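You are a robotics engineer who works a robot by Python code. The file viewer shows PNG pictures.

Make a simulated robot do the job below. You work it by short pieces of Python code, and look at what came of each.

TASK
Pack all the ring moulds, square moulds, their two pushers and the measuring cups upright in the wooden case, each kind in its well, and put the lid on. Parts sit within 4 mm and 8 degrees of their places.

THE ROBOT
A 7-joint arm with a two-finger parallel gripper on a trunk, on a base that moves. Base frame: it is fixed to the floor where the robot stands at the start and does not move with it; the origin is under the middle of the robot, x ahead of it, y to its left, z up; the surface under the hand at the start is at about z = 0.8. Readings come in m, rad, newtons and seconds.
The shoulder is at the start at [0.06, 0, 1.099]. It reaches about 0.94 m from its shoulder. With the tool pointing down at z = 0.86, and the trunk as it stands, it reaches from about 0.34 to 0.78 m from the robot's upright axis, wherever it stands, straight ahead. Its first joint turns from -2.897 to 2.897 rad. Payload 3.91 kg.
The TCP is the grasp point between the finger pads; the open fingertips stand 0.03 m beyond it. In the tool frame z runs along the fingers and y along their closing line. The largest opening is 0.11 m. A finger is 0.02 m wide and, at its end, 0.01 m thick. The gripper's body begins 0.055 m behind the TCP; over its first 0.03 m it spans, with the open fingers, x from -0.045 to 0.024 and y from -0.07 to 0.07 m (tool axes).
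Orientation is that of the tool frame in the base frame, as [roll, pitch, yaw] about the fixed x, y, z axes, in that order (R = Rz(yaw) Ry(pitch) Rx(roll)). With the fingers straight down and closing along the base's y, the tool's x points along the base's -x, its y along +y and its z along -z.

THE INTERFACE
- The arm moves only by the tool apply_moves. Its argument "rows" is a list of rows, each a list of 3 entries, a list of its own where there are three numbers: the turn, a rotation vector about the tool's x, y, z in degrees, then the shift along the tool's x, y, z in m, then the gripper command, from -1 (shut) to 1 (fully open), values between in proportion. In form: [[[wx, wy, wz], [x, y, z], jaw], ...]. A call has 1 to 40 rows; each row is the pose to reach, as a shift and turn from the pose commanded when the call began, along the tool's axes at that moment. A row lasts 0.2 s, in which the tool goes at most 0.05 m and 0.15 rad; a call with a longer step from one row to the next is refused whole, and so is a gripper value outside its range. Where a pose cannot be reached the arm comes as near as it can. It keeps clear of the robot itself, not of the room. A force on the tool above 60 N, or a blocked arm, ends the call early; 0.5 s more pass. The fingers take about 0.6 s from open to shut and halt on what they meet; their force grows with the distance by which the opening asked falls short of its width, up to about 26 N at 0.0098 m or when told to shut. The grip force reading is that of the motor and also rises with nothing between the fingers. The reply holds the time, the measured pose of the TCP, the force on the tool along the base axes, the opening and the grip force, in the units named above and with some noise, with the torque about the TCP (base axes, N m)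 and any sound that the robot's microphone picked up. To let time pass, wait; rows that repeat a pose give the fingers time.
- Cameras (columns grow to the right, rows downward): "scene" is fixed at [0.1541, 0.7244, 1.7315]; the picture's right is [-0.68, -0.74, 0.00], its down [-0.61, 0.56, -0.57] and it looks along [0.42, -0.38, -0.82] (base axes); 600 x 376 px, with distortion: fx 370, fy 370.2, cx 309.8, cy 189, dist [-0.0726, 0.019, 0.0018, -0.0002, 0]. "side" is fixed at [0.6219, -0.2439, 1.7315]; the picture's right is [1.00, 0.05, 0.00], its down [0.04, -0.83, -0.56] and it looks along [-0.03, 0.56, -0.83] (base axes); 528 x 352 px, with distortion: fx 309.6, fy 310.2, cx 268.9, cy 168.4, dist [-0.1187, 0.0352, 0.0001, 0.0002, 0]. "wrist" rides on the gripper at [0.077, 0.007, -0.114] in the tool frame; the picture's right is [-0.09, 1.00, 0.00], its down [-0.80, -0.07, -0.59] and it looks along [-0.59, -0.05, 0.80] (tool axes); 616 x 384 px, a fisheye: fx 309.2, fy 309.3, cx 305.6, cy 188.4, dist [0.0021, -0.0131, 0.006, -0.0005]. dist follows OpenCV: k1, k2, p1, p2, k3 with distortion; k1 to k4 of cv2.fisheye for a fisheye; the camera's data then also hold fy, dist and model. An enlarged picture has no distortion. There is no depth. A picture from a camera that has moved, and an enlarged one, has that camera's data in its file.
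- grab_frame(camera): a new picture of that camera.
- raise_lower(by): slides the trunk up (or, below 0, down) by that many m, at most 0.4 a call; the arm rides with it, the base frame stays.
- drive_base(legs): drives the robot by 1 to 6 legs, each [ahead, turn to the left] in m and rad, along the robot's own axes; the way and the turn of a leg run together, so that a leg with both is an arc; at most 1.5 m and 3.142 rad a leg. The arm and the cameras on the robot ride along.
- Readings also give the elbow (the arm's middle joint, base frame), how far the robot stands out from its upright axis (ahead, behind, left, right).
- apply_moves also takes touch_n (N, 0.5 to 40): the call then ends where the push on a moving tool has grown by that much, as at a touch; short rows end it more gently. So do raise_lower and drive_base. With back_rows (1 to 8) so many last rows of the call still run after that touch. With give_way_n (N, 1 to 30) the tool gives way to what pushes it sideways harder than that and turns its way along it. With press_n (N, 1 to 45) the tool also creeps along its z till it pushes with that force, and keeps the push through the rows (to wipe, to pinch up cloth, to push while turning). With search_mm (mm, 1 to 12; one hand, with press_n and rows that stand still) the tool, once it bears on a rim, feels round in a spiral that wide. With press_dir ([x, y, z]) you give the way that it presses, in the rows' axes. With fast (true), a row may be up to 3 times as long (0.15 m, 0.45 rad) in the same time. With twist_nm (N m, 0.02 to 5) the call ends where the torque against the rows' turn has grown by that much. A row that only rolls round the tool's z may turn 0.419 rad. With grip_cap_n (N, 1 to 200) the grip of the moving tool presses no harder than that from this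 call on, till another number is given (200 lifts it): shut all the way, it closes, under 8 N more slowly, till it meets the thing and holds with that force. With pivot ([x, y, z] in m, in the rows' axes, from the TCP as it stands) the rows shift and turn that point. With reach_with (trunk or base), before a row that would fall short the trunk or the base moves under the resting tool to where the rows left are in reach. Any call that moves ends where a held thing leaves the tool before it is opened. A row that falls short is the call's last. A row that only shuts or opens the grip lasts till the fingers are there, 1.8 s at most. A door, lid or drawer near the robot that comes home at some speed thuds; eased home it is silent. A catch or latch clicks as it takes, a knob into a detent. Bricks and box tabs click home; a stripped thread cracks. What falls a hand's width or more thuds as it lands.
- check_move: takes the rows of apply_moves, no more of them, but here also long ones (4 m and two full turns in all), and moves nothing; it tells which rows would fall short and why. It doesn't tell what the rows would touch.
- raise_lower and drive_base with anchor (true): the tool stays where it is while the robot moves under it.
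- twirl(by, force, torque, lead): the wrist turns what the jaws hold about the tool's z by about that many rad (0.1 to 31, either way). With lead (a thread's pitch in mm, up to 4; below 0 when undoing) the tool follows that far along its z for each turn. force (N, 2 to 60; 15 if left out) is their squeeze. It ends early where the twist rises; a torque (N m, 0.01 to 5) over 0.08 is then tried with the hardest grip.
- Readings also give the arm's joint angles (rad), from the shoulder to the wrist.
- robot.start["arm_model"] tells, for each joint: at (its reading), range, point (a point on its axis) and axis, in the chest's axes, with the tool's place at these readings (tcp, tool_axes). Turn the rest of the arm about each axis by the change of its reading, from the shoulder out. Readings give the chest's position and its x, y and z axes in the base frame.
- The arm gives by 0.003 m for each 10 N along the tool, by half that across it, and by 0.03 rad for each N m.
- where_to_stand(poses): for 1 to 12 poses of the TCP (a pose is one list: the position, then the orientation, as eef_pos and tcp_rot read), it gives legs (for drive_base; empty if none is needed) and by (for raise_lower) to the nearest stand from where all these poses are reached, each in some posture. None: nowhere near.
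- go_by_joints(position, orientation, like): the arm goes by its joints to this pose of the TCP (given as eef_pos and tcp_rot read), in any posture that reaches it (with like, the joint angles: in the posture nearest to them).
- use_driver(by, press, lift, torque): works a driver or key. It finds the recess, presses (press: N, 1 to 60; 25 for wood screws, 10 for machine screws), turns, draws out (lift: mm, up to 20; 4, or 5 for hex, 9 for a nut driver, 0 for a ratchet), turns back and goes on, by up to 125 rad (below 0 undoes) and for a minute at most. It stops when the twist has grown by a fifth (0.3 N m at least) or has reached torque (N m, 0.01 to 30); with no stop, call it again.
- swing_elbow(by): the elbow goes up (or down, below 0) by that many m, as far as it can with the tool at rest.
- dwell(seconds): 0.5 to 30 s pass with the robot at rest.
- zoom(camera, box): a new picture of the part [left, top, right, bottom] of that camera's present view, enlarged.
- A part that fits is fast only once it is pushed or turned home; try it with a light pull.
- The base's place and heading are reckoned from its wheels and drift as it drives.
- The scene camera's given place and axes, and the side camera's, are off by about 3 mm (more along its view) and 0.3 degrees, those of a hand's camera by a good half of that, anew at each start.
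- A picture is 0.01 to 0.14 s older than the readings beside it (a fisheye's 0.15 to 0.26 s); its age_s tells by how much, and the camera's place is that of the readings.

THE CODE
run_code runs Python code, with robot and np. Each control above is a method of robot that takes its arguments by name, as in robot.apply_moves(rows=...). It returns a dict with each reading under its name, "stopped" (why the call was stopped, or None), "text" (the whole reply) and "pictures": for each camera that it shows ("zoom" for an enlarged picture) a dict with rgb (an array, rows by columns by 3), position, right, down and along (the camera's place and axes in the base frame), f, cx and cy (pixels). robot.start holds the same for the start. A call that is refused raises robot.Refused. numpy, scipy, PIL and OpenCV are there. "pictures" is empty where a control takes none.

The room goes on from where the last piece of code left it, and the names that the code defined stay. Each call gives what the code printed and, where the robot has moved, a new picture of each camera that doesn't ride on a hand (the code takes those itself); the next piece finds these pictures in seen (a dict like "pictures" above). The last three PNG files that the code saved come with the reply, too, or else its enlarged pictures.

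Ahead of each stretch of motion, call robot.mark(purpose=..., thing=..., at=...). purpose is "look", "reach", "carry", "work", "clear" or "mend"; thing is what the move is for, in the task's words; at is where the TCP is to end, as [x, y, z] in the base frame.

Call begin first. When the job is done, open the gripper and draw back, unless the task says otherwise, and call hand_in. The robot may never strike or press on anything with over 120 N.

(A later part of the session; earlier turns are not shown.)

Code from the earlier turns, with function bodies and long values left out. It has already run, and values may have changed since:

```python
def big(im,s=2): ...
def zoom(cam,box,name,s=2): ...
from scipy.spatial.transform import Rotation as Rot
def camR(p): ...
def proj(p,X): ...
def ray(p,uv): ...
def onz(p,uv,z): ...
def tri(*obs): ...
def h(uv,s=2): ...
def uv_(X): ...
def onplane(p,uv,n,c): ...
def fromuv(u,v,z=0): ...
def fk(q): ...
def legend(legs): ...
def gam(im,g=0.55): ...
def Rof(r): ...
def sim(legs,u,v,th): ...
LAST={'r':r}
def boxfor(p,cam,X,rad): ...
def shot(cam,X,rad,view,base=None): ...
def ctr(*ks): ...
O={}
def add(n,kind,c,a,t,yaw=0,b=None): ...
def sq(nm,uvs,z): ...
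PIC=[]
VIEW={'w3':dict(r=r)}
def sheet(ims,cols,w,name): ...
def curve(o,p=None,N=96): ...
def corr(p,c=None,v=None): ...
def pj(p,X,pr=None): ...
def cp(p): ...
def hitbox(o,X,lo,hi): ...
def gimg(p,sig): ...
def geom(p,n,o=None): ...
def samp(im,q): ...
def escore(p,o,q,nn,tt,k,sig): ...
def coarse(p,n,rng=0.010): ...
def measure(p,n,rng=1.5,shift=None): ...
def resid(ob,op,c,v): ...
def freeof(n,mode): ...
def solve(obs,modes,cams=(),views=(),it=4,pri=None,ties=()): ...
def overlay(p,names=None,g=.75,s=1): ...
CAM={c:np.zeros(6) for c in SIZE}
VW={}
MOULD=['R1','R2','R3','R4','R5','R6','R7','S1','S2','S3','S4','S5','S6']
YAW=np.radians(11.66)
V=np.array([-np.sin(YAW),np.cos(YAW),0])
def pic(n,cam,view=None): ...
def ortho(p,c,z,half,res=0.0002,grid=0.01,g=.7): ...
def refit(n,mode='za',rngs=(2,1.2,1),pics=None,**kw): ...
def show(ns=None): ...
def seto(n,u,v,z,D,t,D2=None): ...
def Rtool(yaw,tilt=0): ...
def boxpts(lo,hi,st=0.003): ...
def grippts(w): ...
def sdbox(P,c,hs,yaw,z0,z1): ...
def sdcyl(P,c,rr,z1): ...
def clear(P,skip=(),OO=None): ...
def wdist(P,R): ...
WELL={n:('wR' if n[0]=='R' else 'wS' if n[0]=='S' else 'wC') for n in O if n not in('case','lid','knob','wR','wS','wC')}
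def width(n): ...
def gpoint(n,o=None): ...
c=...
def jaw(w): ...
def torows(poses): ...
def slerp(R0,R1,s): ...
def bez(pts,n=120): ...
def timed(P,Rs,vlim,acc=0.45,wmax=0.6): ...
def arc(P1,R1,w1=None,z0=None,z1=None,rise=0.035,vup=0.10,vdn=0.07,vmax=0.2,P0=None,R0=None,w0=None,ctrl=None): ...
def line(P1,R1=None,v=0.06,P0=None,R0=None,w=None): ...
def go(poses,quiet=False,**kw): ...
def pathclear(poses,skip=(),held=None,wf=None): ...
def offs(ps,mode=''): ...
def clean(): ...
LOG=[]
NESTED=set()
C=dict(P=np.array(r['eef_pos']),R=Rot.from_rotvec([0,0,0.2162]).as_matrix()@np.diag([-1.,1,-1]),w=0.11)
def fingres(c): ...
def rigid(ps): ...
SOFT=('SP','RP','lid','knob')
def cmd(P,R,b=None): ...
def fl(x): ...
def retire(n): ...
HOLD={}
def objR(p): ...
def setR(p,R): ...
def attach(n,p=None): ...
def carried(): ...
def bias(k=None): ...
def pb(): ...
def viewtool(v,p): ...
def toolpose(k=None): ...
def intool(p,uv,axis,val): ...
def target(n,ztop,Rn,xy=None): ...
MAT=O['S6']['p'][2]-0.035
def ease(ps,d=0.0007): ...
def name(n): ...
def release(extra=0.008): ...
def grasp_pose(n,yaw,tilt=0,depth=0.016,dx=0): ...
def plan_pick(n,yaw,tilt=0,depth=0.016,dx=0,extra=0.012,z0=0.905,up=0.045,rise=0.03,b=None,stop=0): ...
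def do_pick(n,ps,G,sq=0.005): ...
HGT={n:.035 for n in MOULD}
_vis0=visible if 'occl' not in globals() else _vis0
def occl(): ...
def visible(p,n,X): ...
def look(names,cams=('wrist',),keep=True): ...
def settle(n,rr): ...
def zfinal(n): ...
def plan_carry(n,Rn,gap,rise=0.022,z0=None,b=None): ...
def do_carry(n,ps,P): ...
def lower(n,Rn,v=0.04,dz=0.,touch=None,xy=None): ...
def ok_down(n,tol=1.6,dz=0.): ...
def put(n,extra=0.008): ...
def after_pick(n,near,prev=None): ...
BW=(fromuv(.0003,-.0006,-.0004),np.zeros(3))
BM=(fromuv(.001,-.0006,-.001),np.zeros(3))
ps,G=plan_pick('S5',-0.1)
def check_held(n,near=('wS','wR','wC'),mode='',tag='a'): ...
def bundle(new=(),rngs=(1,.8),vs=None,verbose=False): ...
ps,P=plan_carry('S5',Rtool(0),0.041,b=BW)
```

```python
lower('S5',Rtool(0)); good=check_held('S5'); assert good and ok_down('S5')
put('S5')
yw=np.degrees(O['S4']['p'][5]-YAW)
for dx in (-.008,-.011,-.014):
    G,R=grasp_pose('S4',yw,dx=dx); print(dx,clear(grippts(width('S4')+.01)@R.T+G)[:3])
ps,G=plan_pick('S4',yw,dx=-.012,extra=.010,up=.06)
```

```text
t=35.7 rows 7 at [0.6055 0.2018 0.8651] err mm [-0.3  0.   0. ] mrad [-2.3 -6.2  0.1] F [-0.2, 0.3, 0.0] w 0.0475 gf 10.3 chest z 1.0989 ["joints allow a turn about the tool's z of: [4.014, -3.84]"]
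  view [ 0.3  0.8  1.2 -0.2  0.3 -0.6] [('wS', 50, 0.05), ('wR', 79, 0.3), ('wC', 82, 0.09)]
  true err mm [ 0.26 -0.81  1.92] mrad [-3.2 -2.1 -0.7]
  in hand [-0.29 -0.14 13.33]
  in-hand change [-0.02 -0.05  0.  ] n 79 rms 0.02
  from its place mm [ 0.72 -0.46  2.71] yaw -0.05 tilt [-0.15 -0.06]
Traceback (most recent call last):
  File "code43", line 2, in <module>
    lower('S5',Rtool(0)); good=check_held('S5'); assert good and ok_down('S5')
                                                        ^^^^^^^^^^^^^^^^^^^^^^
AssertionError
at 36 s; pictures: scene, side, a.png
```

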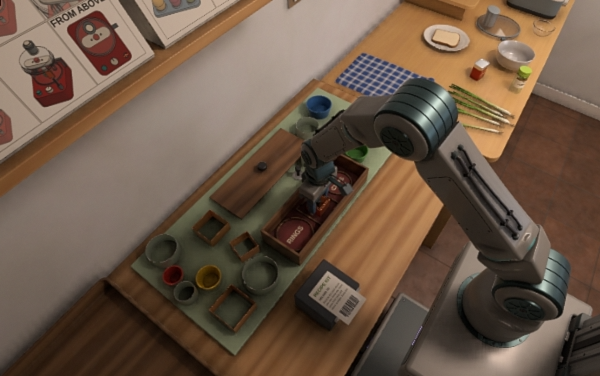

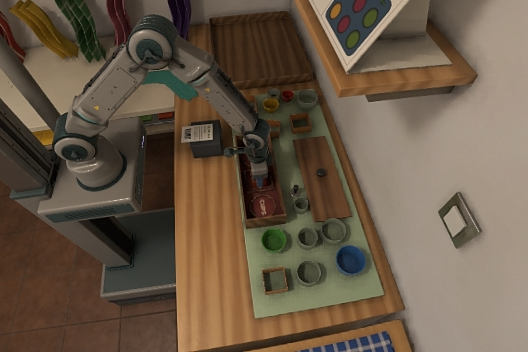

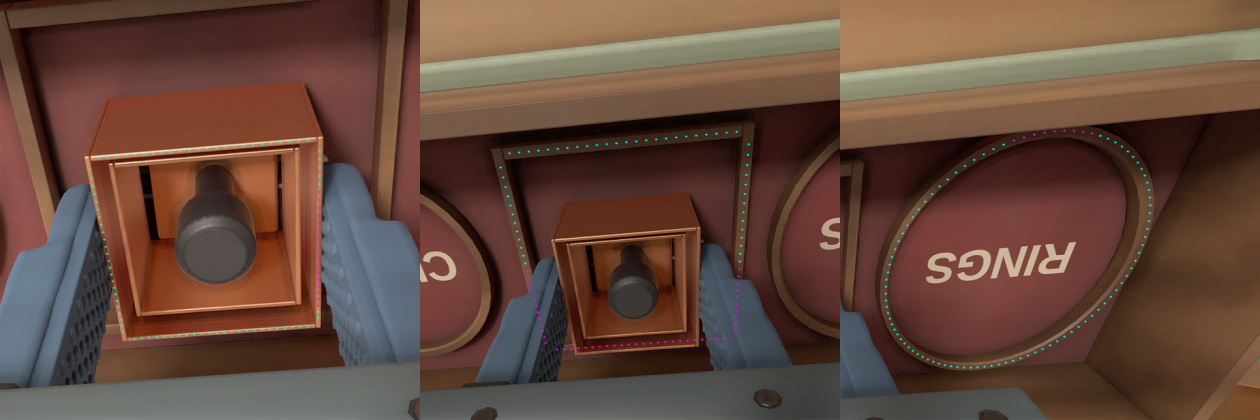

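```python
def locate(ps,b=None,span=0.0024):
    v=ps[0]['view']; k=int(v[1:]); l=LOG[k-1]; r=VIEW[v]['r']; b=b or BW
    dr=Rot.from_matrix(l['R']@Rof(r).T).as_rotvec()+b[1]; dp=l['P']+b[0]-np.array(r['eef_pos'])
    VW[v]=np.r_[dp*.5,dr*.4]
    for sp,st in ((span,span/6),(0.0006,0.0002)):
        g=np.arange(-sp,sp+1e-6,st); D=np.stack(np.meshgrid(g,g,g),-1).reshape(-1,3); S=np.zeros(len(D))
        for p in ps:
            n=p['objs'][0]; X,uv,nn,tt,kk,ok=geom(p,n)
            if ok.sum()<12: continue
            X=X[ok]; q=pj(p,(X[:,None]-D[None]).reshape(-1,3)).reshape(len(X),len(D),2)
            S+=escore(p,O[n],q,nn[ok],tt[ok],kk[ok],1.2).sum(0)
        VW[v][:3]+=D[S.argmax()]
        for rng in (.8,.6):
            ob=[measure(p,p['objs'][0],rng) for p in ps]; solve(ob,{},views=[v],it=2)
    for p in ps: p['ob']=measure(p,p['objs'][0],.6)
def bundle(new=(),b=None):
    if new: locate(new,b)
    ob=[p['ob'] for p in PIC if p.get('ob')]
    for o in ob:
        if o['n'].split('_')[0] in SOFT: o['w']=0.1
    used={o['n'] for o in ob}; md={n:O[n].get('mode','za') for n in used}
    mo=[n for n in used if n.split('_')[0] in MOULD and O[n].get('mode','za')=='za']
    sd=solve(ob,md,['scene','side','wrist'],sorted({o['p']['view'] for o in ob if o['p']['cam']=='wrist'}),ties=[(mo,2,.0001),(['wR','wS','wC'],2,.0001)],it=2)
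    if new: print('  view',(1000*VW[new[0]['view']]).round(1),[(p['objs'][0],len(p['ob']['i']),round(float(p['ob'].get('rms',-1)),2)) for p in new if p.get('ob')])
for v in ('v3','v4','v7','v8','v11','v12'):
    L2=[p for p in PIC if p['view']==v and p['objs'][0]!='case']; bundle(L2); b_=bias(int(v[1:])); print(v,(1000*uv_(b_[0])).round(2),(1000*uv_(b_[1])).round(1))
carried(); show(['wS','wR','wC','S5','S6','SP','S5_m10'])
L=look(['S5','S6'],('scene','side'),keep=False); offs(L)
sheet([overlay(p) for p in L2+L],3,520,'a')
```

```text
view [-0.3 -0.2  0.3  0.6 -0.2  0.1] [('wS', 72, 0.06), ('wR', 88, 0.14), ('wC', 96, 0.18)]
v3 [-0.35 -0.62 -0.1 ] [-2.1  2.7 -1.9]
  view [-0.8 -1.1  1.4  1.4  0.3  0.5] [('wS', 74, 0.07), ('wR', 87, 0.15), ('wC', 88, 0.09)]
v4 [ 0.22 -0.32  2.1 ] [-2.5  4.6 -5. ]
  view [-0.  -0.2 -0.2  0.2 -0.7 -1. ] [('wS', 56, 0.07), ('wR', 87, 0.19), ('wC', 96, 0.11)]
v7 [-0.02 -0.64 -0.56] [-1.2  0.1 -0.6]
  view [ 0.2  0.8 -0.8  1.4 -0.4 -0.7] [('wS', 67, 0.03), ('wR', 85, 0.1), ('wC', 90, 0.13)]
v8 [-0.17 -0.52 -0.65] [ 1.7 -0.2  0.5]
  view [ 0.2 -0.7 -1.4 -1.4 -0.9  0.5] [('wS', 54, 0.09), ('wR', 91, 0.09), ('wC', 96, 0.1)]
v11 [-0.47 -0.44 -0.73] [-0.7 -1.7 -0.3]
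  view [ 0.1  0.9  1.8  1.4 -0.1 -0.3] [('wS', 50, 0.03), ('wR', 78, 0.12), ('wC', 93, 0.13)]
v12 [ 0.13 -0.72  2.49] [-1.7 -2.8 -0.4]
wS    [0.6056 0.2012 0.8237] D 92.3  yaw -0.14 
wR    [0.6058 0.3105 0.8236] D 103.9   
wC    [0.6054 0.097  0.8235] D 86.4   
S5    [0.6062 0.2009 0.8542] D 48.1  yaw -0.17 tilt [-0.1 -0.1]
S6    [0.6057 0.2005 0.8508] D 40.1  yaw -0.04 
SP    [0.606  0.2015 0.8198] D 32.9  yaw -0.33 tilt [-0.2  0.1]
S5_m10 [0.7289 0.2029 0.8429] D 48.1  yaw -0.17 
  S5/scene d [-1.67  1.55  0.  ] yaw 0.02  n 64 rms 0.04
  S5/side d [-0.55 -2.15  0.  ] yaw 0.21  n 48 rms 0.05
  S6/scene d [-0.15 -0.17  0.  ] yaw -0.14  n 65 rms 0.03
  S6/side d [-2.54 -2.52  0.  ] yaw -0.54  n 32 rms 0.06
at 36 s; pictures: a.png
```

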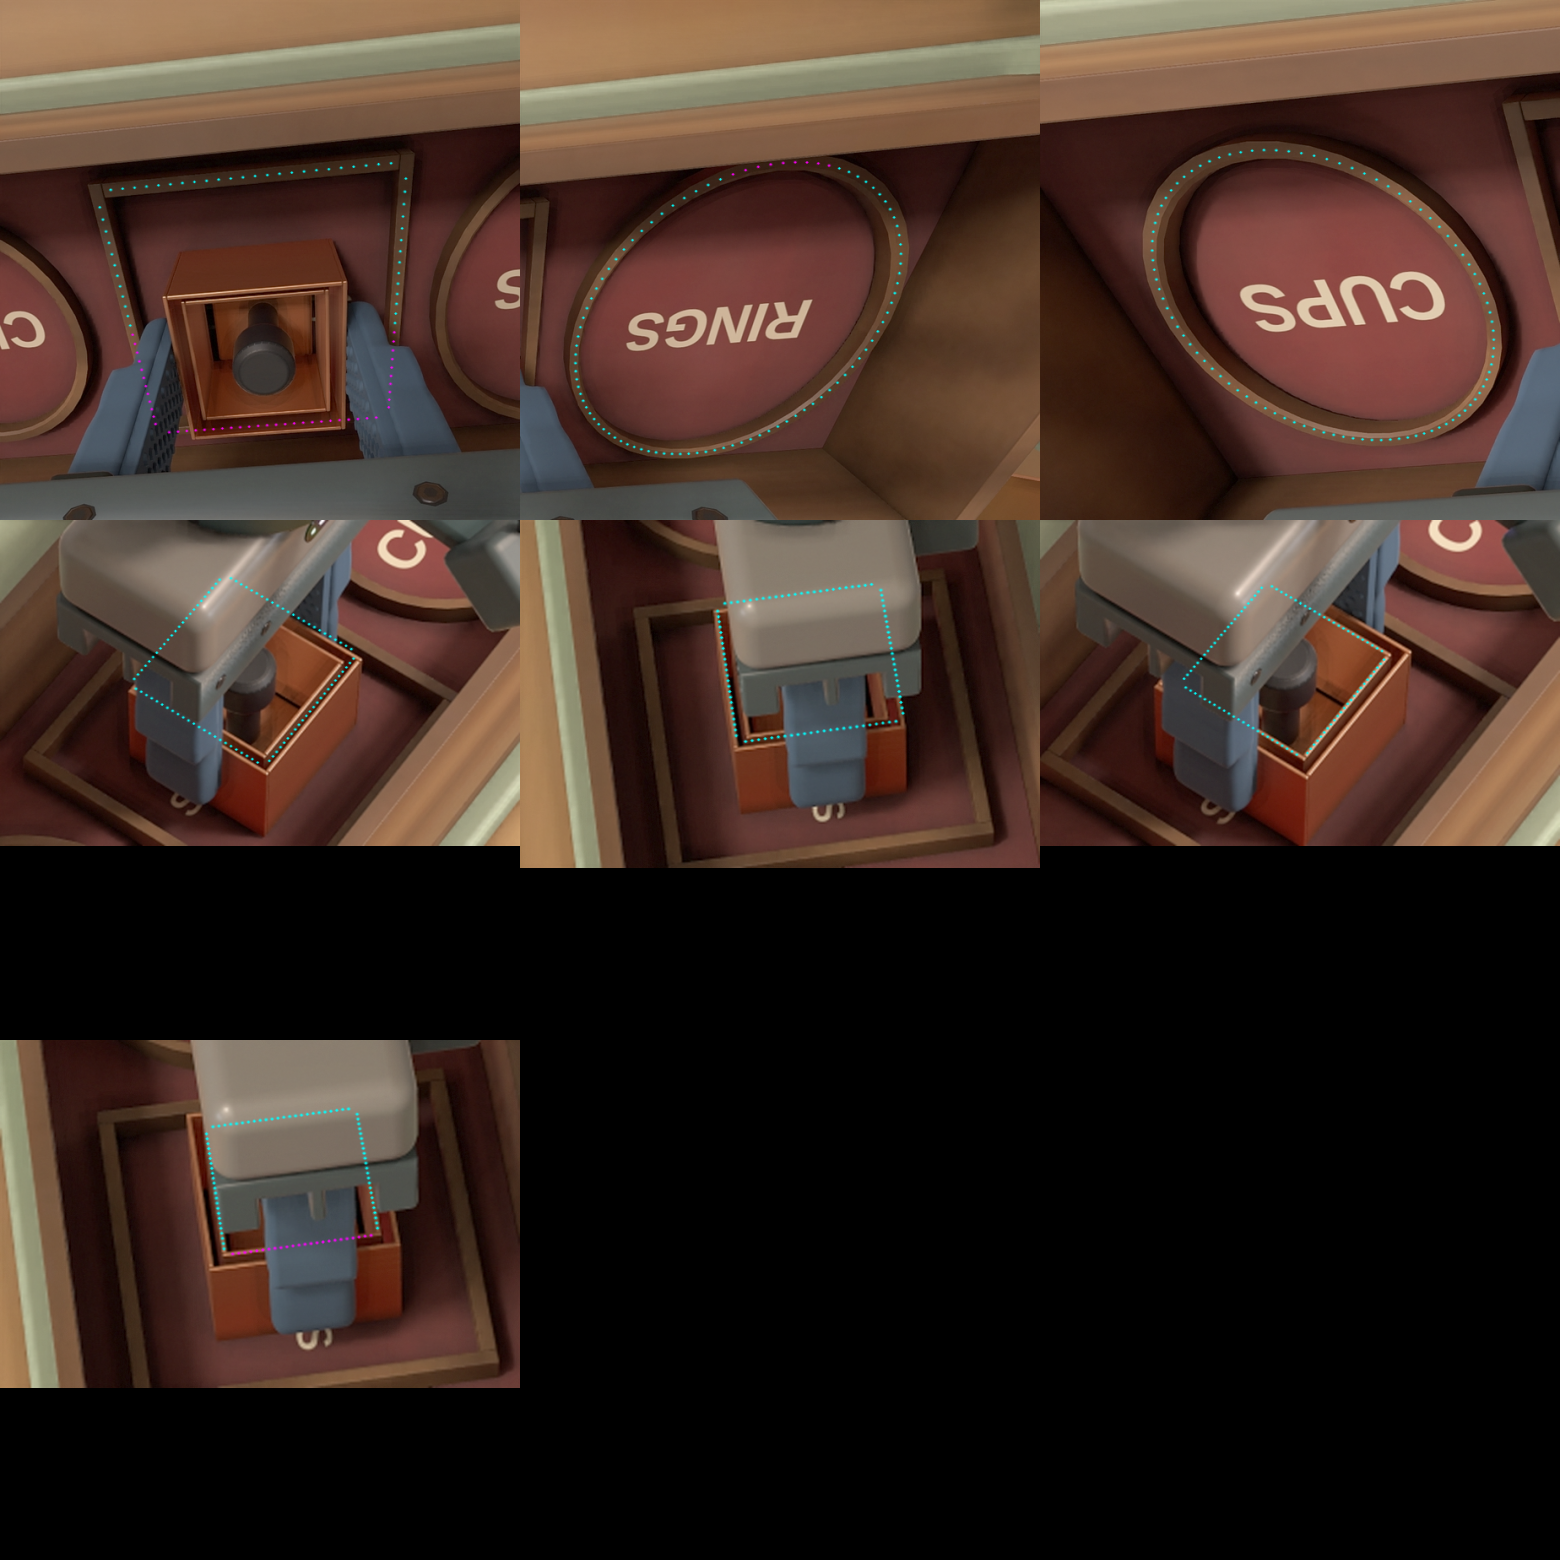

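```python
def lagpri():
    pr={}
    for v in VW:
        if v[0]=='v':
            k=int(v[1:]); moving=k<2 or LOG[k-1]['w']==LOG[k-2]['w']
            pr['v',v]=(np.zeros(6),np.array([.0007,.0007,.003 if moving else .0007,.0015,.0015,.0015]))
    return pr
_solve=solve if '_solve' not in globals() else _solve
def solve(obs,modes,cams=(),views=(),it=4,pri=None,ties=()):
    return _solve(obs,modes,cams,views,it,pri or (lagpri() if views else None),ties)
def cmd(P,R,b=None):
    if b is None: b=bias(); b[0][2]=-0.0006
    return P-b[0], Rot.from_rotvec(-b[1]).as_matrix()@R
def ok_down(n,tol=1.6,dz=0.):
    d=O[n]['p'][:3]-np.r_[O[WELL[n]]['p'][:2],zfinal(n)+dz]; r=LAST['r']
    return np.hypot(*d[:2])*1000<tol and -.002<d[2]<0.0045 and abs(r['eef_pos'][2]-C['P'][2])<.003 and np.linalg.norm(r['ft_force'])<7 and not r['stopped']
bundle(); carried(); print(ok_down('S5'))
BW=(fromuv(-.0002,-.0005,-.0006),np.zeros(3)); BM=(fromuv(.0005,-.0005,-.0012),np.zeros(3))
put('S5')
yw=np.degrees(O['S4']['p'][5]-YAW)
for dx in (-.008,-.011,-.014):
    G,R=grasp_pose('S4',yw,dx=dx); print(dx,clear(grippts(width('S4')+.01)@R.T+G)[:3])
ps,G=plan_pick('S4',yw,dx=-.012,extra=.010,up=.06)
assert pathclear(ps)[0]>3
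do_pick('S4',ps,G); after_pick('S4',['S2','R1','yel','S1'],'S5')
```

```text
True
t=36.3 rows 1 at [0.6065 0.2015 0.8648] err mm [ 0.7 -0.3 -0.3] mrad [-2.3 -4.2  0.1] F [0.5, 0.7, -0.6] w 0.0556 gf 0.0 chest z 1.0988 ['mean force: [-0.06, 0.47, 0.34]', "joints allow a turn about the tool's z of: [4.014, -3.84]"]
-0.008 [(4.7, 'case'), (5.0, 'S4'), (19.8, 'mat')]
-0.011 [(5.0, 'S4'), (7.6, 'case'), (19.8, 'mat')]
-0.014 [(5.0, 'S4'), (10.5, 'case'), (19.8, 'mat')]
S4 16 rows; clearance (2.8, 'S5', array([0.606, 0.202, 0.871])) | every row is in reach | wrist dist 0.623
Traceback (most recent call last):
  File "code45", line 25, in <module>
    assert pathclear(ps)[0]>3
           ^^^^^^^^^^^^^^^^^^
AssertionError
at 36 s; pictures: scene, side
```

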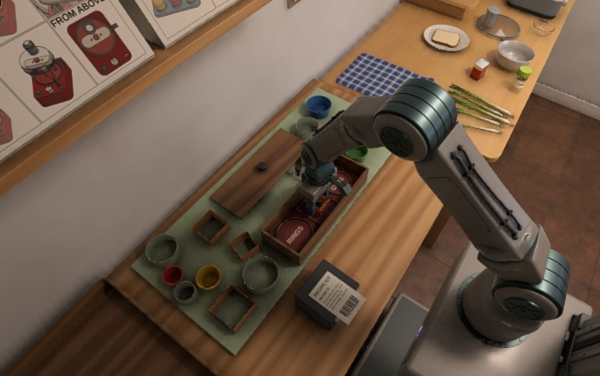

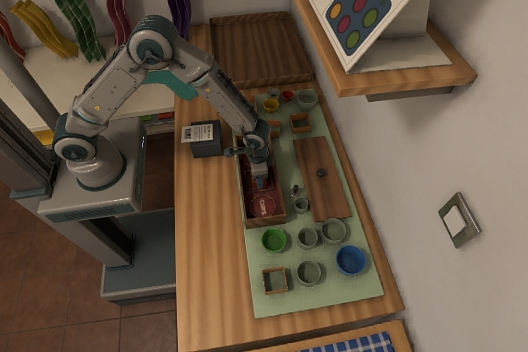

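```python
print(pathclear(ps,('S5',))); assert pathclear(ps,('S5',))[0]>3
do_pick('S4',ps,G); after_pick('S4',['S2','R1','yel','S1'],'S5')
ps,P=plan_carry('S4',Rtool(0),0.041,b=BW)
```

```text
(4.7, 'S4', array([0.702, 0.42 , 0.867]))
t=40.2 rows 17 at [0.7033 0.4194 0.859 ] err mm [ 0.8 -0.1  0.3] mrad [ 3.1  1.2 -1.4] F [-0.8, -0.6, 0.4] w 0.0556 gf 10.4 chest z 1.0988 ["joints allow a turn about the tool's z of: [2.967, -4.189]"]
  view [ 0.4  0.1  0.1 -0.1 -0.1 -0.3] [('R1', 49, 0.04), ('yel', 96, 0.03), ('S1', 47, 0.05)]
  true err mm [ 0.31  0.04 -0.27] mrad [ 2.3  1.6 -2.8]
  S4/v14 d [0.64 0.18 0.  ] yaw 0.08  n 73 rms 0.08
  in hand [11.26 -0.21 14.86]
  S5/scene d [-1.72  2.22  0.  ] yaw 1.11  n 15 rms 0.32
  S5/side d [-0.42 -0.26  0.  ] yaw 0.20  n 96 rms 0.03
  from well: {'scene': array([-1.1,  1.9]), 'side': array([ 0.2, -0.6])}
S4 13 rows; hand (10.4, 'case', array([0.702, 0.42 , 0.865])) part (12.8, 'case', array([0.683, 0.4  , 0.901])) | every row is in reach
at 40 s; pictures: scene, side, b.png
```

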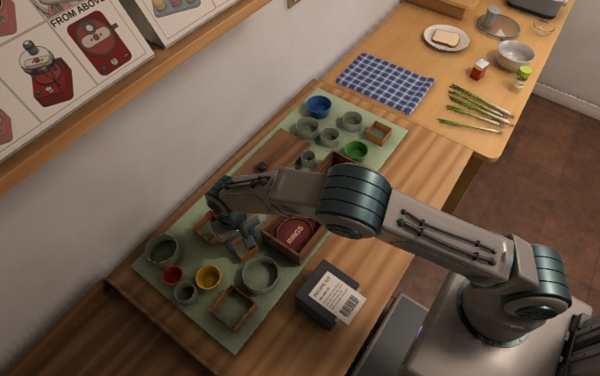

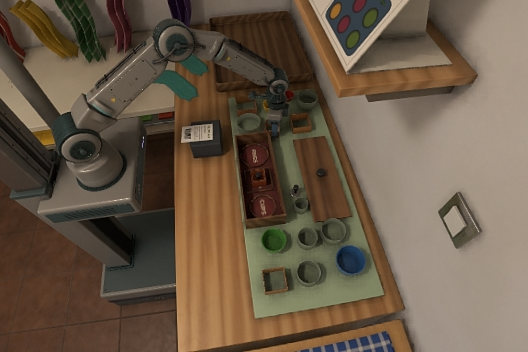

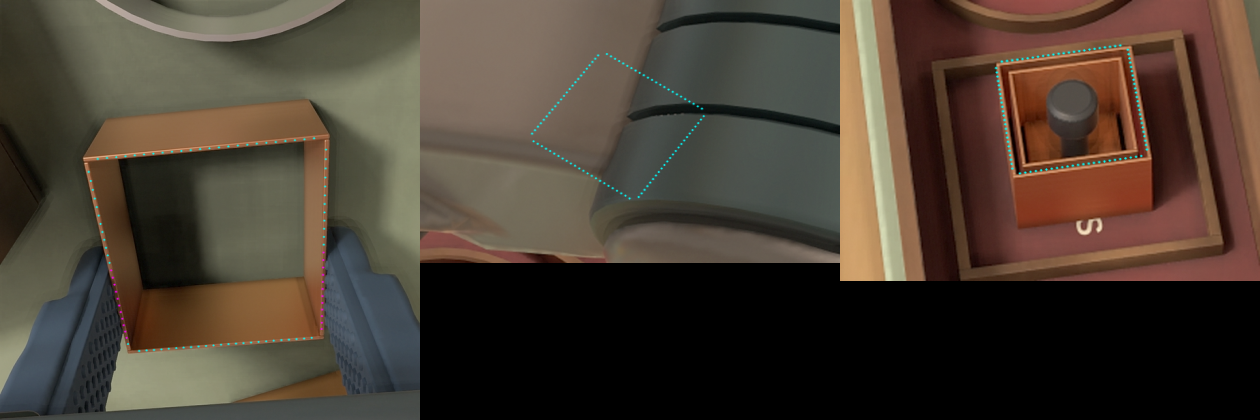

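```python
O['S5']['p'][:2]=O['wS']['p'][:2]+fromuv(.0002,-.0006)[:2]; O['S5']['p'][5]=O['wS']['p'][5]
def offs(ps,mode='',minn=14):
    res={}
    for p in ps:
        n=p['objs'][0]; p0=O[n]['p'].copy()
        sh,q=coarse(p,n,0.0018 if n in NESTED else 0.003)
        if sh is None: continue
        solve([measure(p,n,.8,sh)],{n:mode})
        ob=measure(p,n,.7); solve([ob],{n:mode}); d=O[n]['p']-p0; good=len(ob['i'])>=minn and ob.get('rms',9)<(.13 if n not in('RP','SP') else .25)
        if good or p['cam']=='wrist': res[n,p['cam']]=O[n]['p'].copy()
        O[n]['p'][:]=p0
        print('  %s/%s d'%(n,p['view']),(1000*uv_(d[:3])).round(2),'yaw %.2f'%np.degrees(d[5]),('tilt %s'%np.degrees(d[6:]).round(1) if 't' in mode else ''),'n',len(ob['i']),'rms %.2f'%ob.get('rms',-1),'' if good else 'POOR')
    return res
def after_pick(n,near,prev=None):
    retire(n); L2=look(near); bundle(L2,BM); pb()
    O[n]['p'][:]=O[n+'_m%d'%len(LOG)]['p']
    L=look([n],keep=False); res=offs(L); attach(n,res[n,'wrist']); HOLD['src']=n+'_m%d'%len(LOG); carried()
    L3=[]
    if prev:
        L3=look([prev],('scene','side'),keep=False); rr=offs(L3,minn=70); settle(prev,rr)
        print('  from well:',{k[1]:(1000*uv_(np.r_[v[:2]-O[WELL[prev]]['p'][:2],0]))[:2].round(1) for k,v in rr.items()})
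    sheet([overlay(p) for p in L+L3],3,420,'b'); clean()
    assert abs(LAST['r']['grip_width']-width(n))<.004 and LAST['r']['grasp_force']>5
def nest(n,Rn,near=('wS','wR','wC'),gap=.041,extra=.008,**kw):
    ps,P=plan_carry(n,Rn,gap,b=BW,**kw); do_carry(n,ps,P); good=check_held(n,near)
    d=O[n]['p'][:2]-O[WELL[n]]['p'][:2]; assert good and np.hypot(*d)<.003 and not LAST['r']['stopped']
    lower(n,Rn); good=check_held(n,near); assert ok_down(n)
    put(n,extra)
nest('S4',Rtool(0))
ps,G=plan_pick('S3',np.degrees(O['S3']['p'][5]-YAW)); assert pathclear(ps,('S4',))[0]>3
do_pick('S3',ps,G); after_pick('S3',['green','R4','R5'],'S4')
```

```text
S4 13 rows; hand (10.4, 'case', array([0.702, 0.42 , 0.865])) part (12.8, 'case', array([0.683, 0.4  , 0.901])) | every row is in reach
t=43.1 rows 13 at [0.6189 0.2024 0.9072] err mm [ 1.7  0.6 -0.8] mrad [-1.1 -0.2 -0.7] F [0.4, -0.3, -0.8] w 0.0556 gf 10.6 chest z 1.0999 ["joints allow a turn about the tool's z of: [4.014, -3.665]"]
  view [ 0.4 -0.6  0.7 -0.9 -0.8  1.2] [('wS', 69, 0.04), ('wR', 96, 0.1), ('wC', 96, 0.13)]
  true err mm [ 0.52 -0.44  0.58] mrad [-1.6  0.5 -2.2]
  in hand [11.31 -0.12 14.86]
  in-hand change [0.04 0.1  0.  ] n 84 rms 0.10
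  from its place mm [ 0.69  0.09 42.16] yaw -0.10 tilt [-0.1   0.01]
t=44.7 rows 7 at [0.6166 0.2024 0.8664] err mm [ 0.2  0.6 -0.7] mrad [-2.8  0.3 -2.5] F [0.0, -0.7, -0.6] w 0.0556 gf 10.6 chest z 1.0999 ["joints allow a turn about the tool's z of: [4.014, -3.665]"]
  view [-0.   0.3  2.9  0.7 -0.2 -0.9] [('wS', 54, 0.08), ('wR', 96, 0.18), ('wC', 96, 0.1)]
  true err mm [ 0.31 -1.14  1.99] mrad [-4.9  0.8 -5. ]
  in hand [11.31 -0.18 14.86]
  in-hand change [ 0.   -0.06  0.  ] n 73 rms 0.11
  from its place mm [-0.22 -0.75  2.63] yaw -0.23 tilt [-0.18 -0.02]
t=45.3 rows 1 at [0.6169 0.2025 0.8664] err mm [ 0.4  0.8 -0.7] mrad [-2.8  0.3 -2.5] F [0.7, -0.5, -0.6] w 0.0636 gf 0.1 chest z 1.0999 ['mean force: [0.04, 0.23, -0.28]', "joints allow a turn about the tool's z of: [4.014, -3.665]"]
S3 17 rows; clearance (2.3, 'S4', array([0.616, 0.202, 0.873])) | every row is in reach | wrist dist 0.640
t=49.4 rows 18 at [ 0.6014 -0.1463  0.8597] err mm [-0.9  0.8  0.9] mrad [-0.4 -1.   0.9] F [0.6, 1.1, -0.4] w 0.0636 gf 10.6 chest z 1.0984 ["joints allow a turn about the tool's z of: [4.189, -2.793]"]
  view [ 0.8 -0.2 -0.1 -0.1 -0.1 -0.5] [('green', 60, 0.03)]
  true err mm [ 0.23 -0.97 -0.13] mrad [1.1 1.9 2.4]
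  S3/v18 d [ 0.16 -1.02  0.  ] yaw 0.06  n 61 rms 0.05 
  in hand [ 0.13 -0.26 14.97]
  S4/scene d [-0.27  0.47  0.  ] yaw -0.06  n 96 rms 0.03 
  S4/side d [-0.19  0.48  0.  ] yaw 0.02  n 96 rms 0.03 
  from well: {'scene': array([-0.4, -0.4]), 'side': array([-0.3, -0.4])}
at 49 s; pictures: scene, side, a.png, b.png
```

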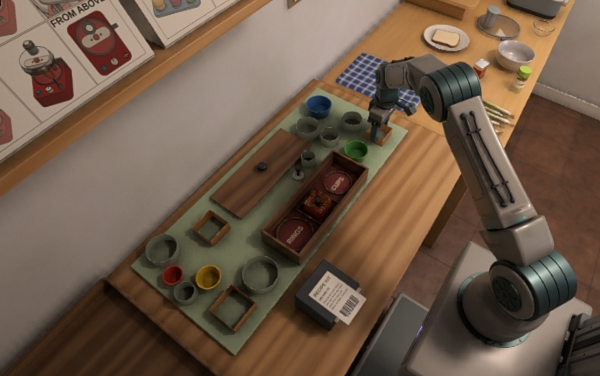

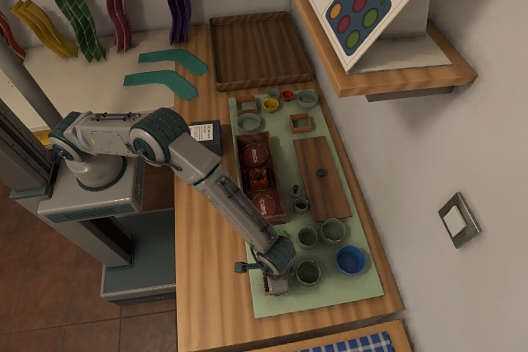

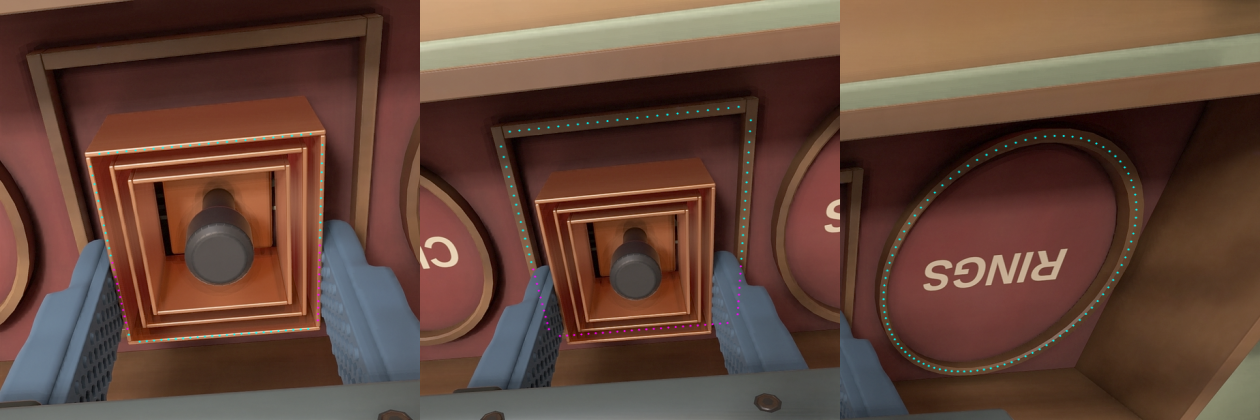

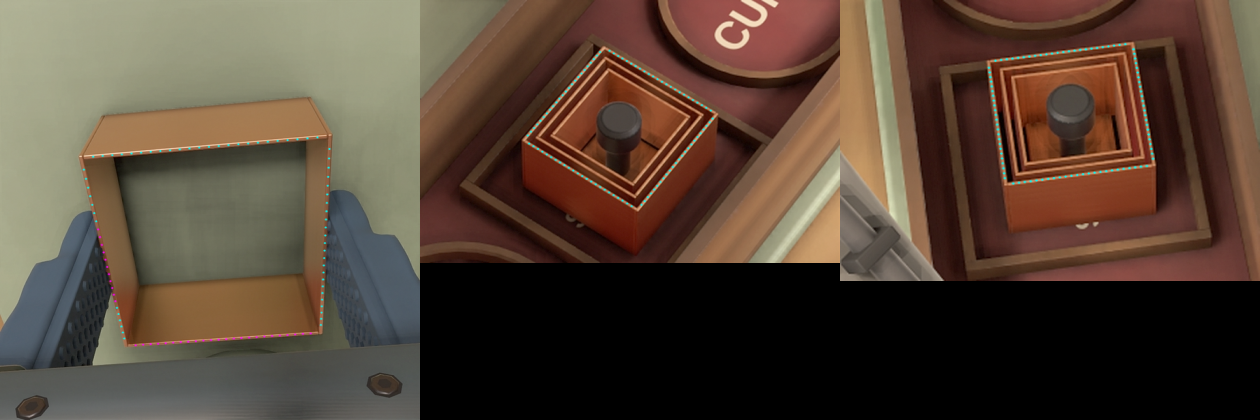

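```python
def lower(n,Rn,v=0.04,dz=0.,touch=None,xy=None):
    P,R=target(n,zfinal(n)+dz,Rn,xy); Pc,Rc=cmd(P+0.0004*V,R)
    ps=line(Pc,Rc,v=v); z0=C['P'][2]; out=[]
    for q in ps:
        s=min(1,(z0-q[0][2])/0.006); out.append((np.r_[C['P'][:2]+s*(Pc[:2]-C['P'][:2]),q[0][2]],slerp(C['R'],Rc,s),q[2]))
    return go(ease(out,0.0005),**({'touch_n':touch} if touch else {}))
nest('S3',Rtool(0))
ps,G=plan_pick('S2',np.degrees(O['S2']['p'][5]-YAW),tilt=5); assert pathclear(ps,('S3',))[0]>3
do_pick('S2',ps,G); after_pick('S2',['R2','red','yel','R6','lid'],'S3')
```

```text
S3 16 rows; hand (29.6, 'S4', array([0.606, 0.202, 0.908])) part (25.1, 'case', array([0.604, 0.004, 0.913])) | every row is in reach
t=52.9 rows 16 at [0.6056 0.2019 0.9076] err mm [-0.3 -0.2 -0.7] mrad [-1.5 -2.9 -0.7] F [0.2, -0.1, -0.5] w 0.0636 gf 10.4 chest z 1.0992 ["joints allow a turn about the tool's z of: [4.014, -3.84]"]
  view [-0.9  0.1  1.6 -0.4 -0.2  0. ] [('wS', 38, 0.07), ('wR', 85, 0.1), ('wC', 90, 0.09)]
  true err mm [-0.58  0.09 -0.58] mrad [-1.3 -1.6  0.2]
  in hand [ 0.16 -0.1  14.97]
  in-hand change [ 0.03  0.16 -0.  ] n 76 rms 0.02
  from its place mm [-0.44  0.74 41.01] yaw 0.00 tilt [-0.05 -0.1 ]
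t=54.5 rows 7 at [0.6058 0.2013 0.8686] err mm [-0.6 -0.4  1.3] mrad [-2.8 -4.5 -0.6] F [-0.5, -0.5, -0.4] w 0.0636 gf 10.2 chest z 1.0992 ["joints allow a turn about the tool's z of: [4.014, -3.84]"]
  view [-1.   0.3  0.7  1.   0.2 -0.2] [('wS', 46, 0.03), ('wR', 74, 0.14), ('wC', 73, 0.1)]
  true err mm [-0.37 -0.41  1.  ] mrad [ 0.9 -1.3  0.8]
  in hand [ 0.14 -0.1  14.97]
  in-hand change [-0.02  0.   -0.  ] n 76 rms 0.02
  from its place mm [ 0.16 -0.03  1.6 ] yaw 0.02 tilt [0.12 0.04]
t=55.1 rows 1 at [0.6061 0.2014 0.8685] err mm [-0.2 -0.4  1.2] mrad [-2.8 -4.5 -0.6] F [0.0, -0.4, 0.2] w 0.0716 gf 0.1 chest z 1.0992 ['mean force: [0.04, 0.07, -0.24]', "joints allow a turn about the tool's z of: [4.014, -3.84]"]
S2 16 rows; clearance (3.2, 'S3', array([0.606, 0.202, 0.873])) | every row is in reach | wrist dist 0.707
t=59.1 rows 17 at [0.8033 0.4336 0.8591] err mm [0.4 0.  0.2] mrad [-1.6  0.3  0.6] F [-0.2, -0.5, -0.7] w 0.0717 gf 10.5 chest z 1.0992 ["joints allow a turn about the tool's z of: [2.967, -3.491]"]
  view [ 0.3 -0.3 -0.2 -0.5  0.2  0.2] [('R2', 34, 0.04), ('red', 96, 0.03), ('yel', 96, 0.06), ('R6', 64, 0.05), ('lid', 55, 0.39)]
  true err mm [-0.34 -0.09 -1.29] mrad [ 0.   3.5 -1.7]
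  S2/v22 d [0.03 0.16 0.  ] yaw 0.01  n 61 rms 0.02 
  in hand [-0.86 -0.16 13.99]
  S3/scene d [-2.57  1.55  0.  ] yaw 0.65  n 17 rms 0.20 POOR
  S3/side d [-0.02 -0.02  0.  ] yaw 0.06  n 96 rms 0.03 
  from well: {'side': array([ 0.2, -0.1])}
at 59 s; pictures: scene, side, a.png, b.png
```

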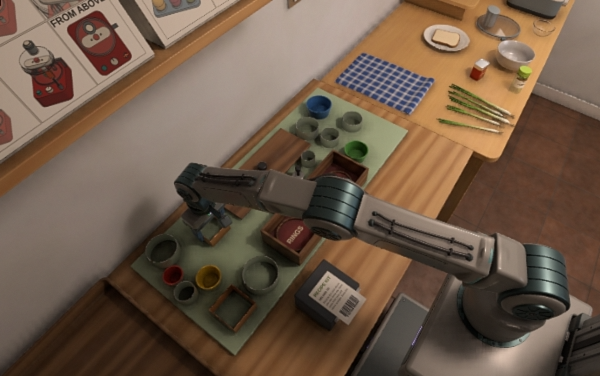

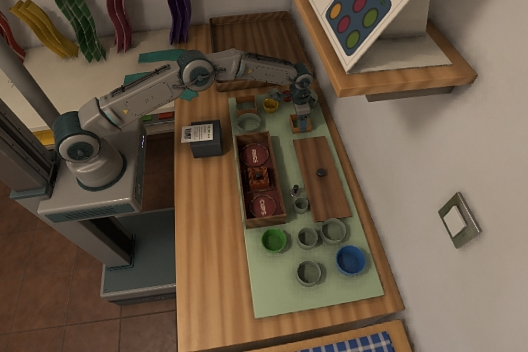

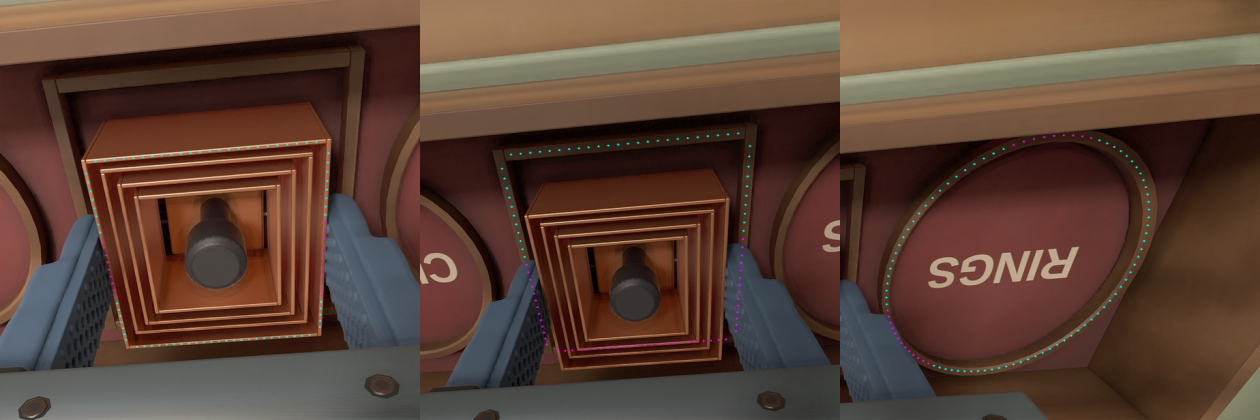

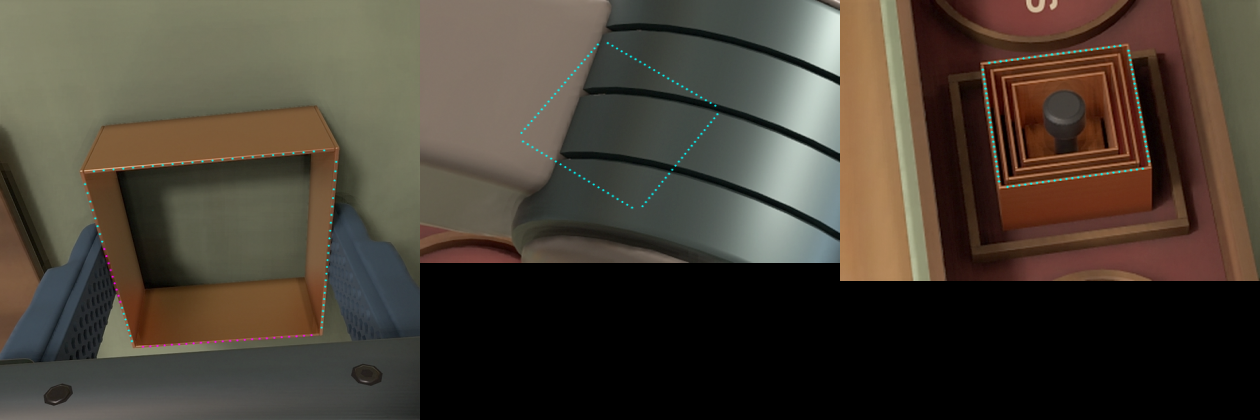

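```python
nest('S2',Rtool(0,5))
ps,G=plan_pick('S1',np.degrees(O['S1']['p'][5]-YAW),extra=.009,up=.05); c=pathclear(ps,('S2',)); print(c); assert c[0]>3
do_pick('S1',ps,G); after_pick('S1',['R1','yel','R6'],'S2')
```

```text
S2 15 rows; hand (27.7, 'S3', array([0.604, 0.202, 0.907])) part (16.1, 'case', array([0.621, 0.219, 0.903])) | every row is in reach
STOPPED stopped in row 8: the held thing left the tool; the commanded pose is now the measured one
clock: 61.1
eef_pos: [0.6538, 0.5043, 0.9422]
tcp_rot: [3.139, 0.096, -2.941]
ft_force: [-0.1, -0.5, 0.1]
wrist_torque: [0.0, -0.03, 0.0]
grip_width: 0.0669
grasp_force: 0.0
joint angles: [-0.332, 0.897, -0.291, 1.286, 0.274, 0.902, 0.009]
elbow: [0.3306, 0.4237, 1.3044]
joints allow a turn about the tool's z of: [3.316, -3.665]
trunk travel left (down, up): [-0.542, 0.068]
robot x, y, heading: [-0.0091, 0.2526, 0.216]
stands out: [0.738, 0.251, 0.266, 0.258]
chest position: [-0.008, 0.2543, 1.0973]
chest axes: [[0.9768, 0.2144, 0.0006], [-0.2144, 0.9768, 0.0004], [-0.0005, -0.0005, 1.0]]
stopped in row 8: the held thing left the tool; the commanded pose is now the measured one
t=61.1 rows 15 at [0.7422 0.3618 0.9422] err mm [138.4 159.8  35. ] mrad [  2.5 -12.3   2. ] F [-0.1, -0.5, 0.1] w 0.0669 gf 0.0 chest z 1.0973 ["joints allow a turn about the tool's z of: [3.316, -3.665]", 'stopped in row 8: the held thing left the tool; the commanded pose is now the measured one']
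  view [-22.8  -4.3  72.6  -9.2  21.7 -22.1] [('wS', 42, 0.48), ('wC', 65, 1.15)]
  true err mm [114.49 160.12 107.46] mrad [ -1.4  14.6 -19.9]
  in hand [-1.29  0.14 14.02]
  in-hand change [-0.43  0.3   0.03] n 23 rms 0.05
  from its place mm [114.08 160.52 148.88] yaw 0.02 tilt [-0.24  0.81]
Traceback (most recent call last):
  File "code49", line 2, in <module>
    nest('S2',Rtool(0,5))
    ~~~~^^^^^^^^^^^^^^^^^
  File "code47", line 27, in nest
    d=O[n]['p'][:2]-O[WELL[n]]['p'][:2]; assert good and np.hypot(*d)<.003 and not LAST['r']['stopped']
                                                ^^^^^^^^^^^^^^^^^^^^^^^^^^^^^^^^^^^^^^^^^^^^^^^^^^^^^^^
AssertionError
at 61 s; pictures: scene, side, a.png
```

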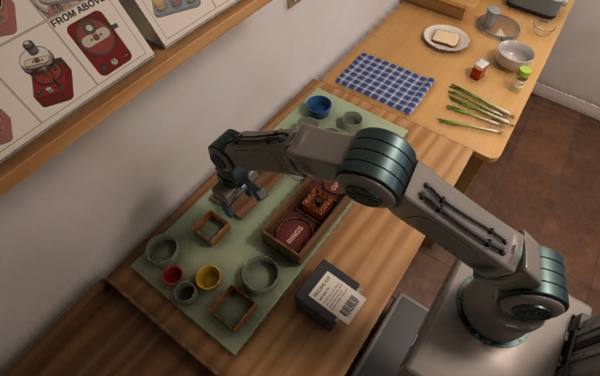

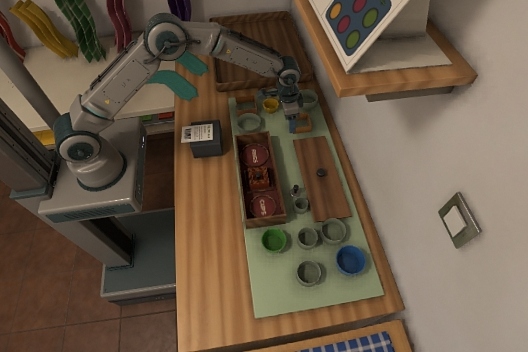

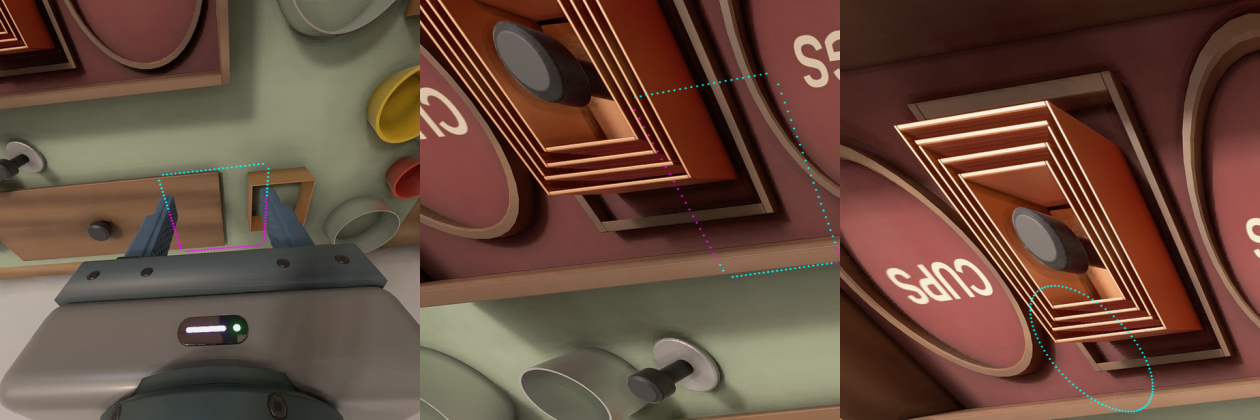

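```python
PIC[:]=[p for p in PIC if p['view']!='v23']; VW.pop('v23',None); HOLD.clear()
r=LAST['r']; C['P']=np.array(r['eef_pos']); C['R']=Rof(r); C['w']=width('S2')-.005; LOG[-1]['P']=C['P'].copy(); LOG[-1]['R']=C['R'].copy()
bundle(); bundle(); show(['wS','wR','wC','S2_m22']); print(CAM['wrist'])
O['S2']['p'][:]=O['S2_m22']['p']
L=look(['S2'],('wrist','scene','side'),keep=False)
for p in L:
    sh,q=coarse(p,'S2',0.012); print(p['cam'],sh,q)
sheet([overlay(p) for p in L],3,560,'a')
```

```text
wS    [0.6056 0.2013 0.8246] D 92.2  yaw -0.14 
wR    [0.6057 0.3105 0.8244] D 103.8   
wC    [0.6053 0.0972 0.8243] D 86.3   
S2_m22 [0.8045 0.4332 0.8438] D 72.2  yaw -0.13 
[-0.0013  0.0006 -0.0001 -0.0006  0.001   0.0012]
wrist [ 9.1962 -0.    ] 3.990705
scene [ 0.7257 -0.2743] 3.775721
side [-0.4823 -0.4823] 2.8248842
at 61 s; pictures: a.png
```

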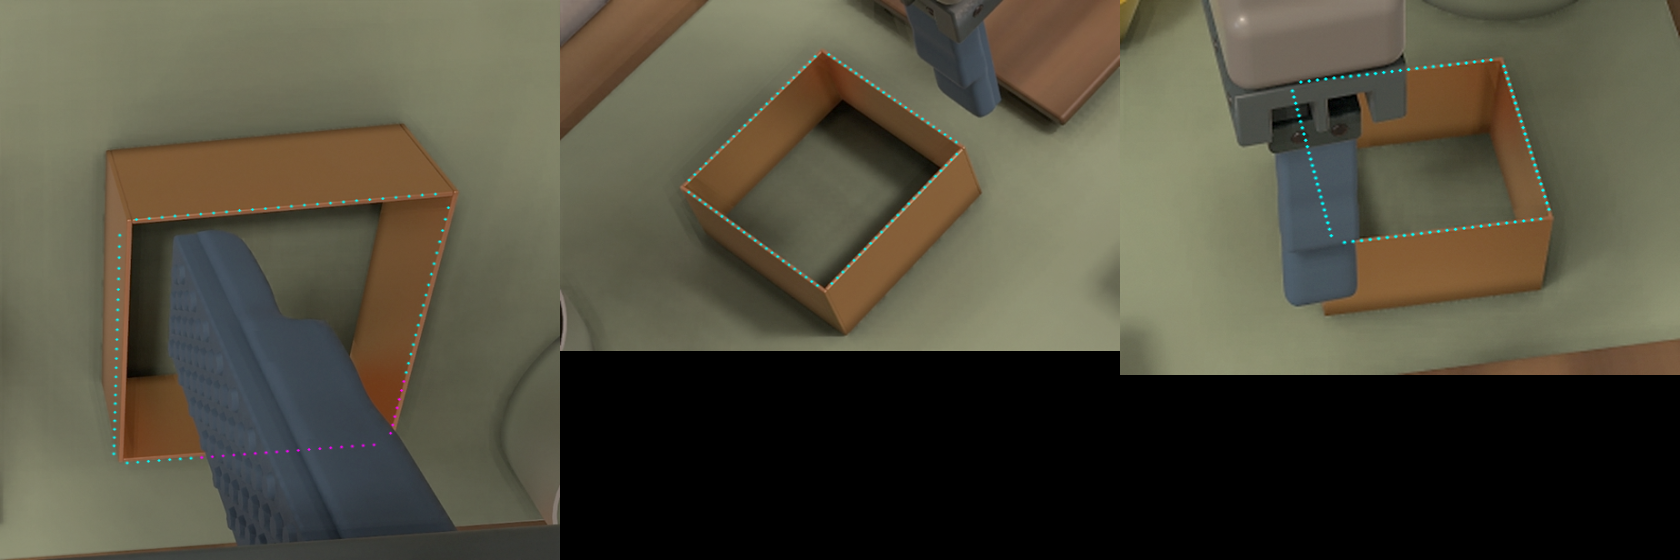

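```python
L2=look(['S2','R2','red','yel','RP','R7']); bundle(L2,(np.zeros(3),np.zeros(3))); pb()
b=bias(); C['P']=C['P']+b[0]-BM[0]*.5; C['R']=Rot.from_rotvec(b[1]*.7).as_matrix()@C['R']; LOG[-1]['P']=C['P'].copy(); LOG[-1]['R']=C['R'].copy()
def do_pick(n,ps,G,sq=0.012,purpose='reach'):
    robot.mark(purpose=purpose,thing=name(n),at=fl(G))
    return go(ps+[(ps[-1][0],ps[-1][1],max(0,width(n)-sq))])
G,R=grasp_pose('S2',np.degrees(O['S2']['p'][5]-YAW),5,0.020); P,Rc=cmd(G,R,BM); H=P+[0,0,.045]
ps=ease(arc(P,Rc,width('S2')+.012,z1=H[2],ctrl=[C['P']+(H-C['P'])*[.5,.5,0],H+[0,0,.035]])); print(len(ps),pathclear(ps))
do_pick('S2',ps,G,purpose='mend'); after_pick('S2',['R2','red','yel','R6'])
```

```text
view [-1.4 -1.6  1.3  0.3  1.2 -0.2] [('S2', 45, 0.05), ('R2', 21, 0.32), ('red', 40, 0.26), ('yel', 66, 0.12), ('RP', 89, 0.22), ('R7', 96, 0.14)]
  true err mm [-2.48 -1.29  1.17] mrad [1.3 4.9 0. ]
10 (5.5, 'S2', array([0.803, 0.434, 0.868]))
t=63.7 rows 11 at [0.8062 0.4352 0.8536] err mm [ 3.   1.  -1.4] mrad [-3.6 -3.7  1.9] F [-0.1, -0.5, -1.3] w 0.071 gf 25.7 chest z 1.0974 ["joints allow a turn about the tool's z of: [2.967, -3.491]"]
  view [ 0.5  0.1  0.2 -0.2  0.7 -0.5] [('R2', 33, 0.02), ('red', 96, 0.03), ('yel', 82, 0.05), ('R6', 56, 0.05)]
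  true err mm [ 2.6   1.4  -2.79] mrad [-1.  -1.6 -1.9]
  S2/v24 d [-0.19  2.18  0.  ] yaw -0.07  n 40 rms 0.02 
  in hand [2.25 0.29 8.24]
at 64 s; pictures: scene, side, b.png
```

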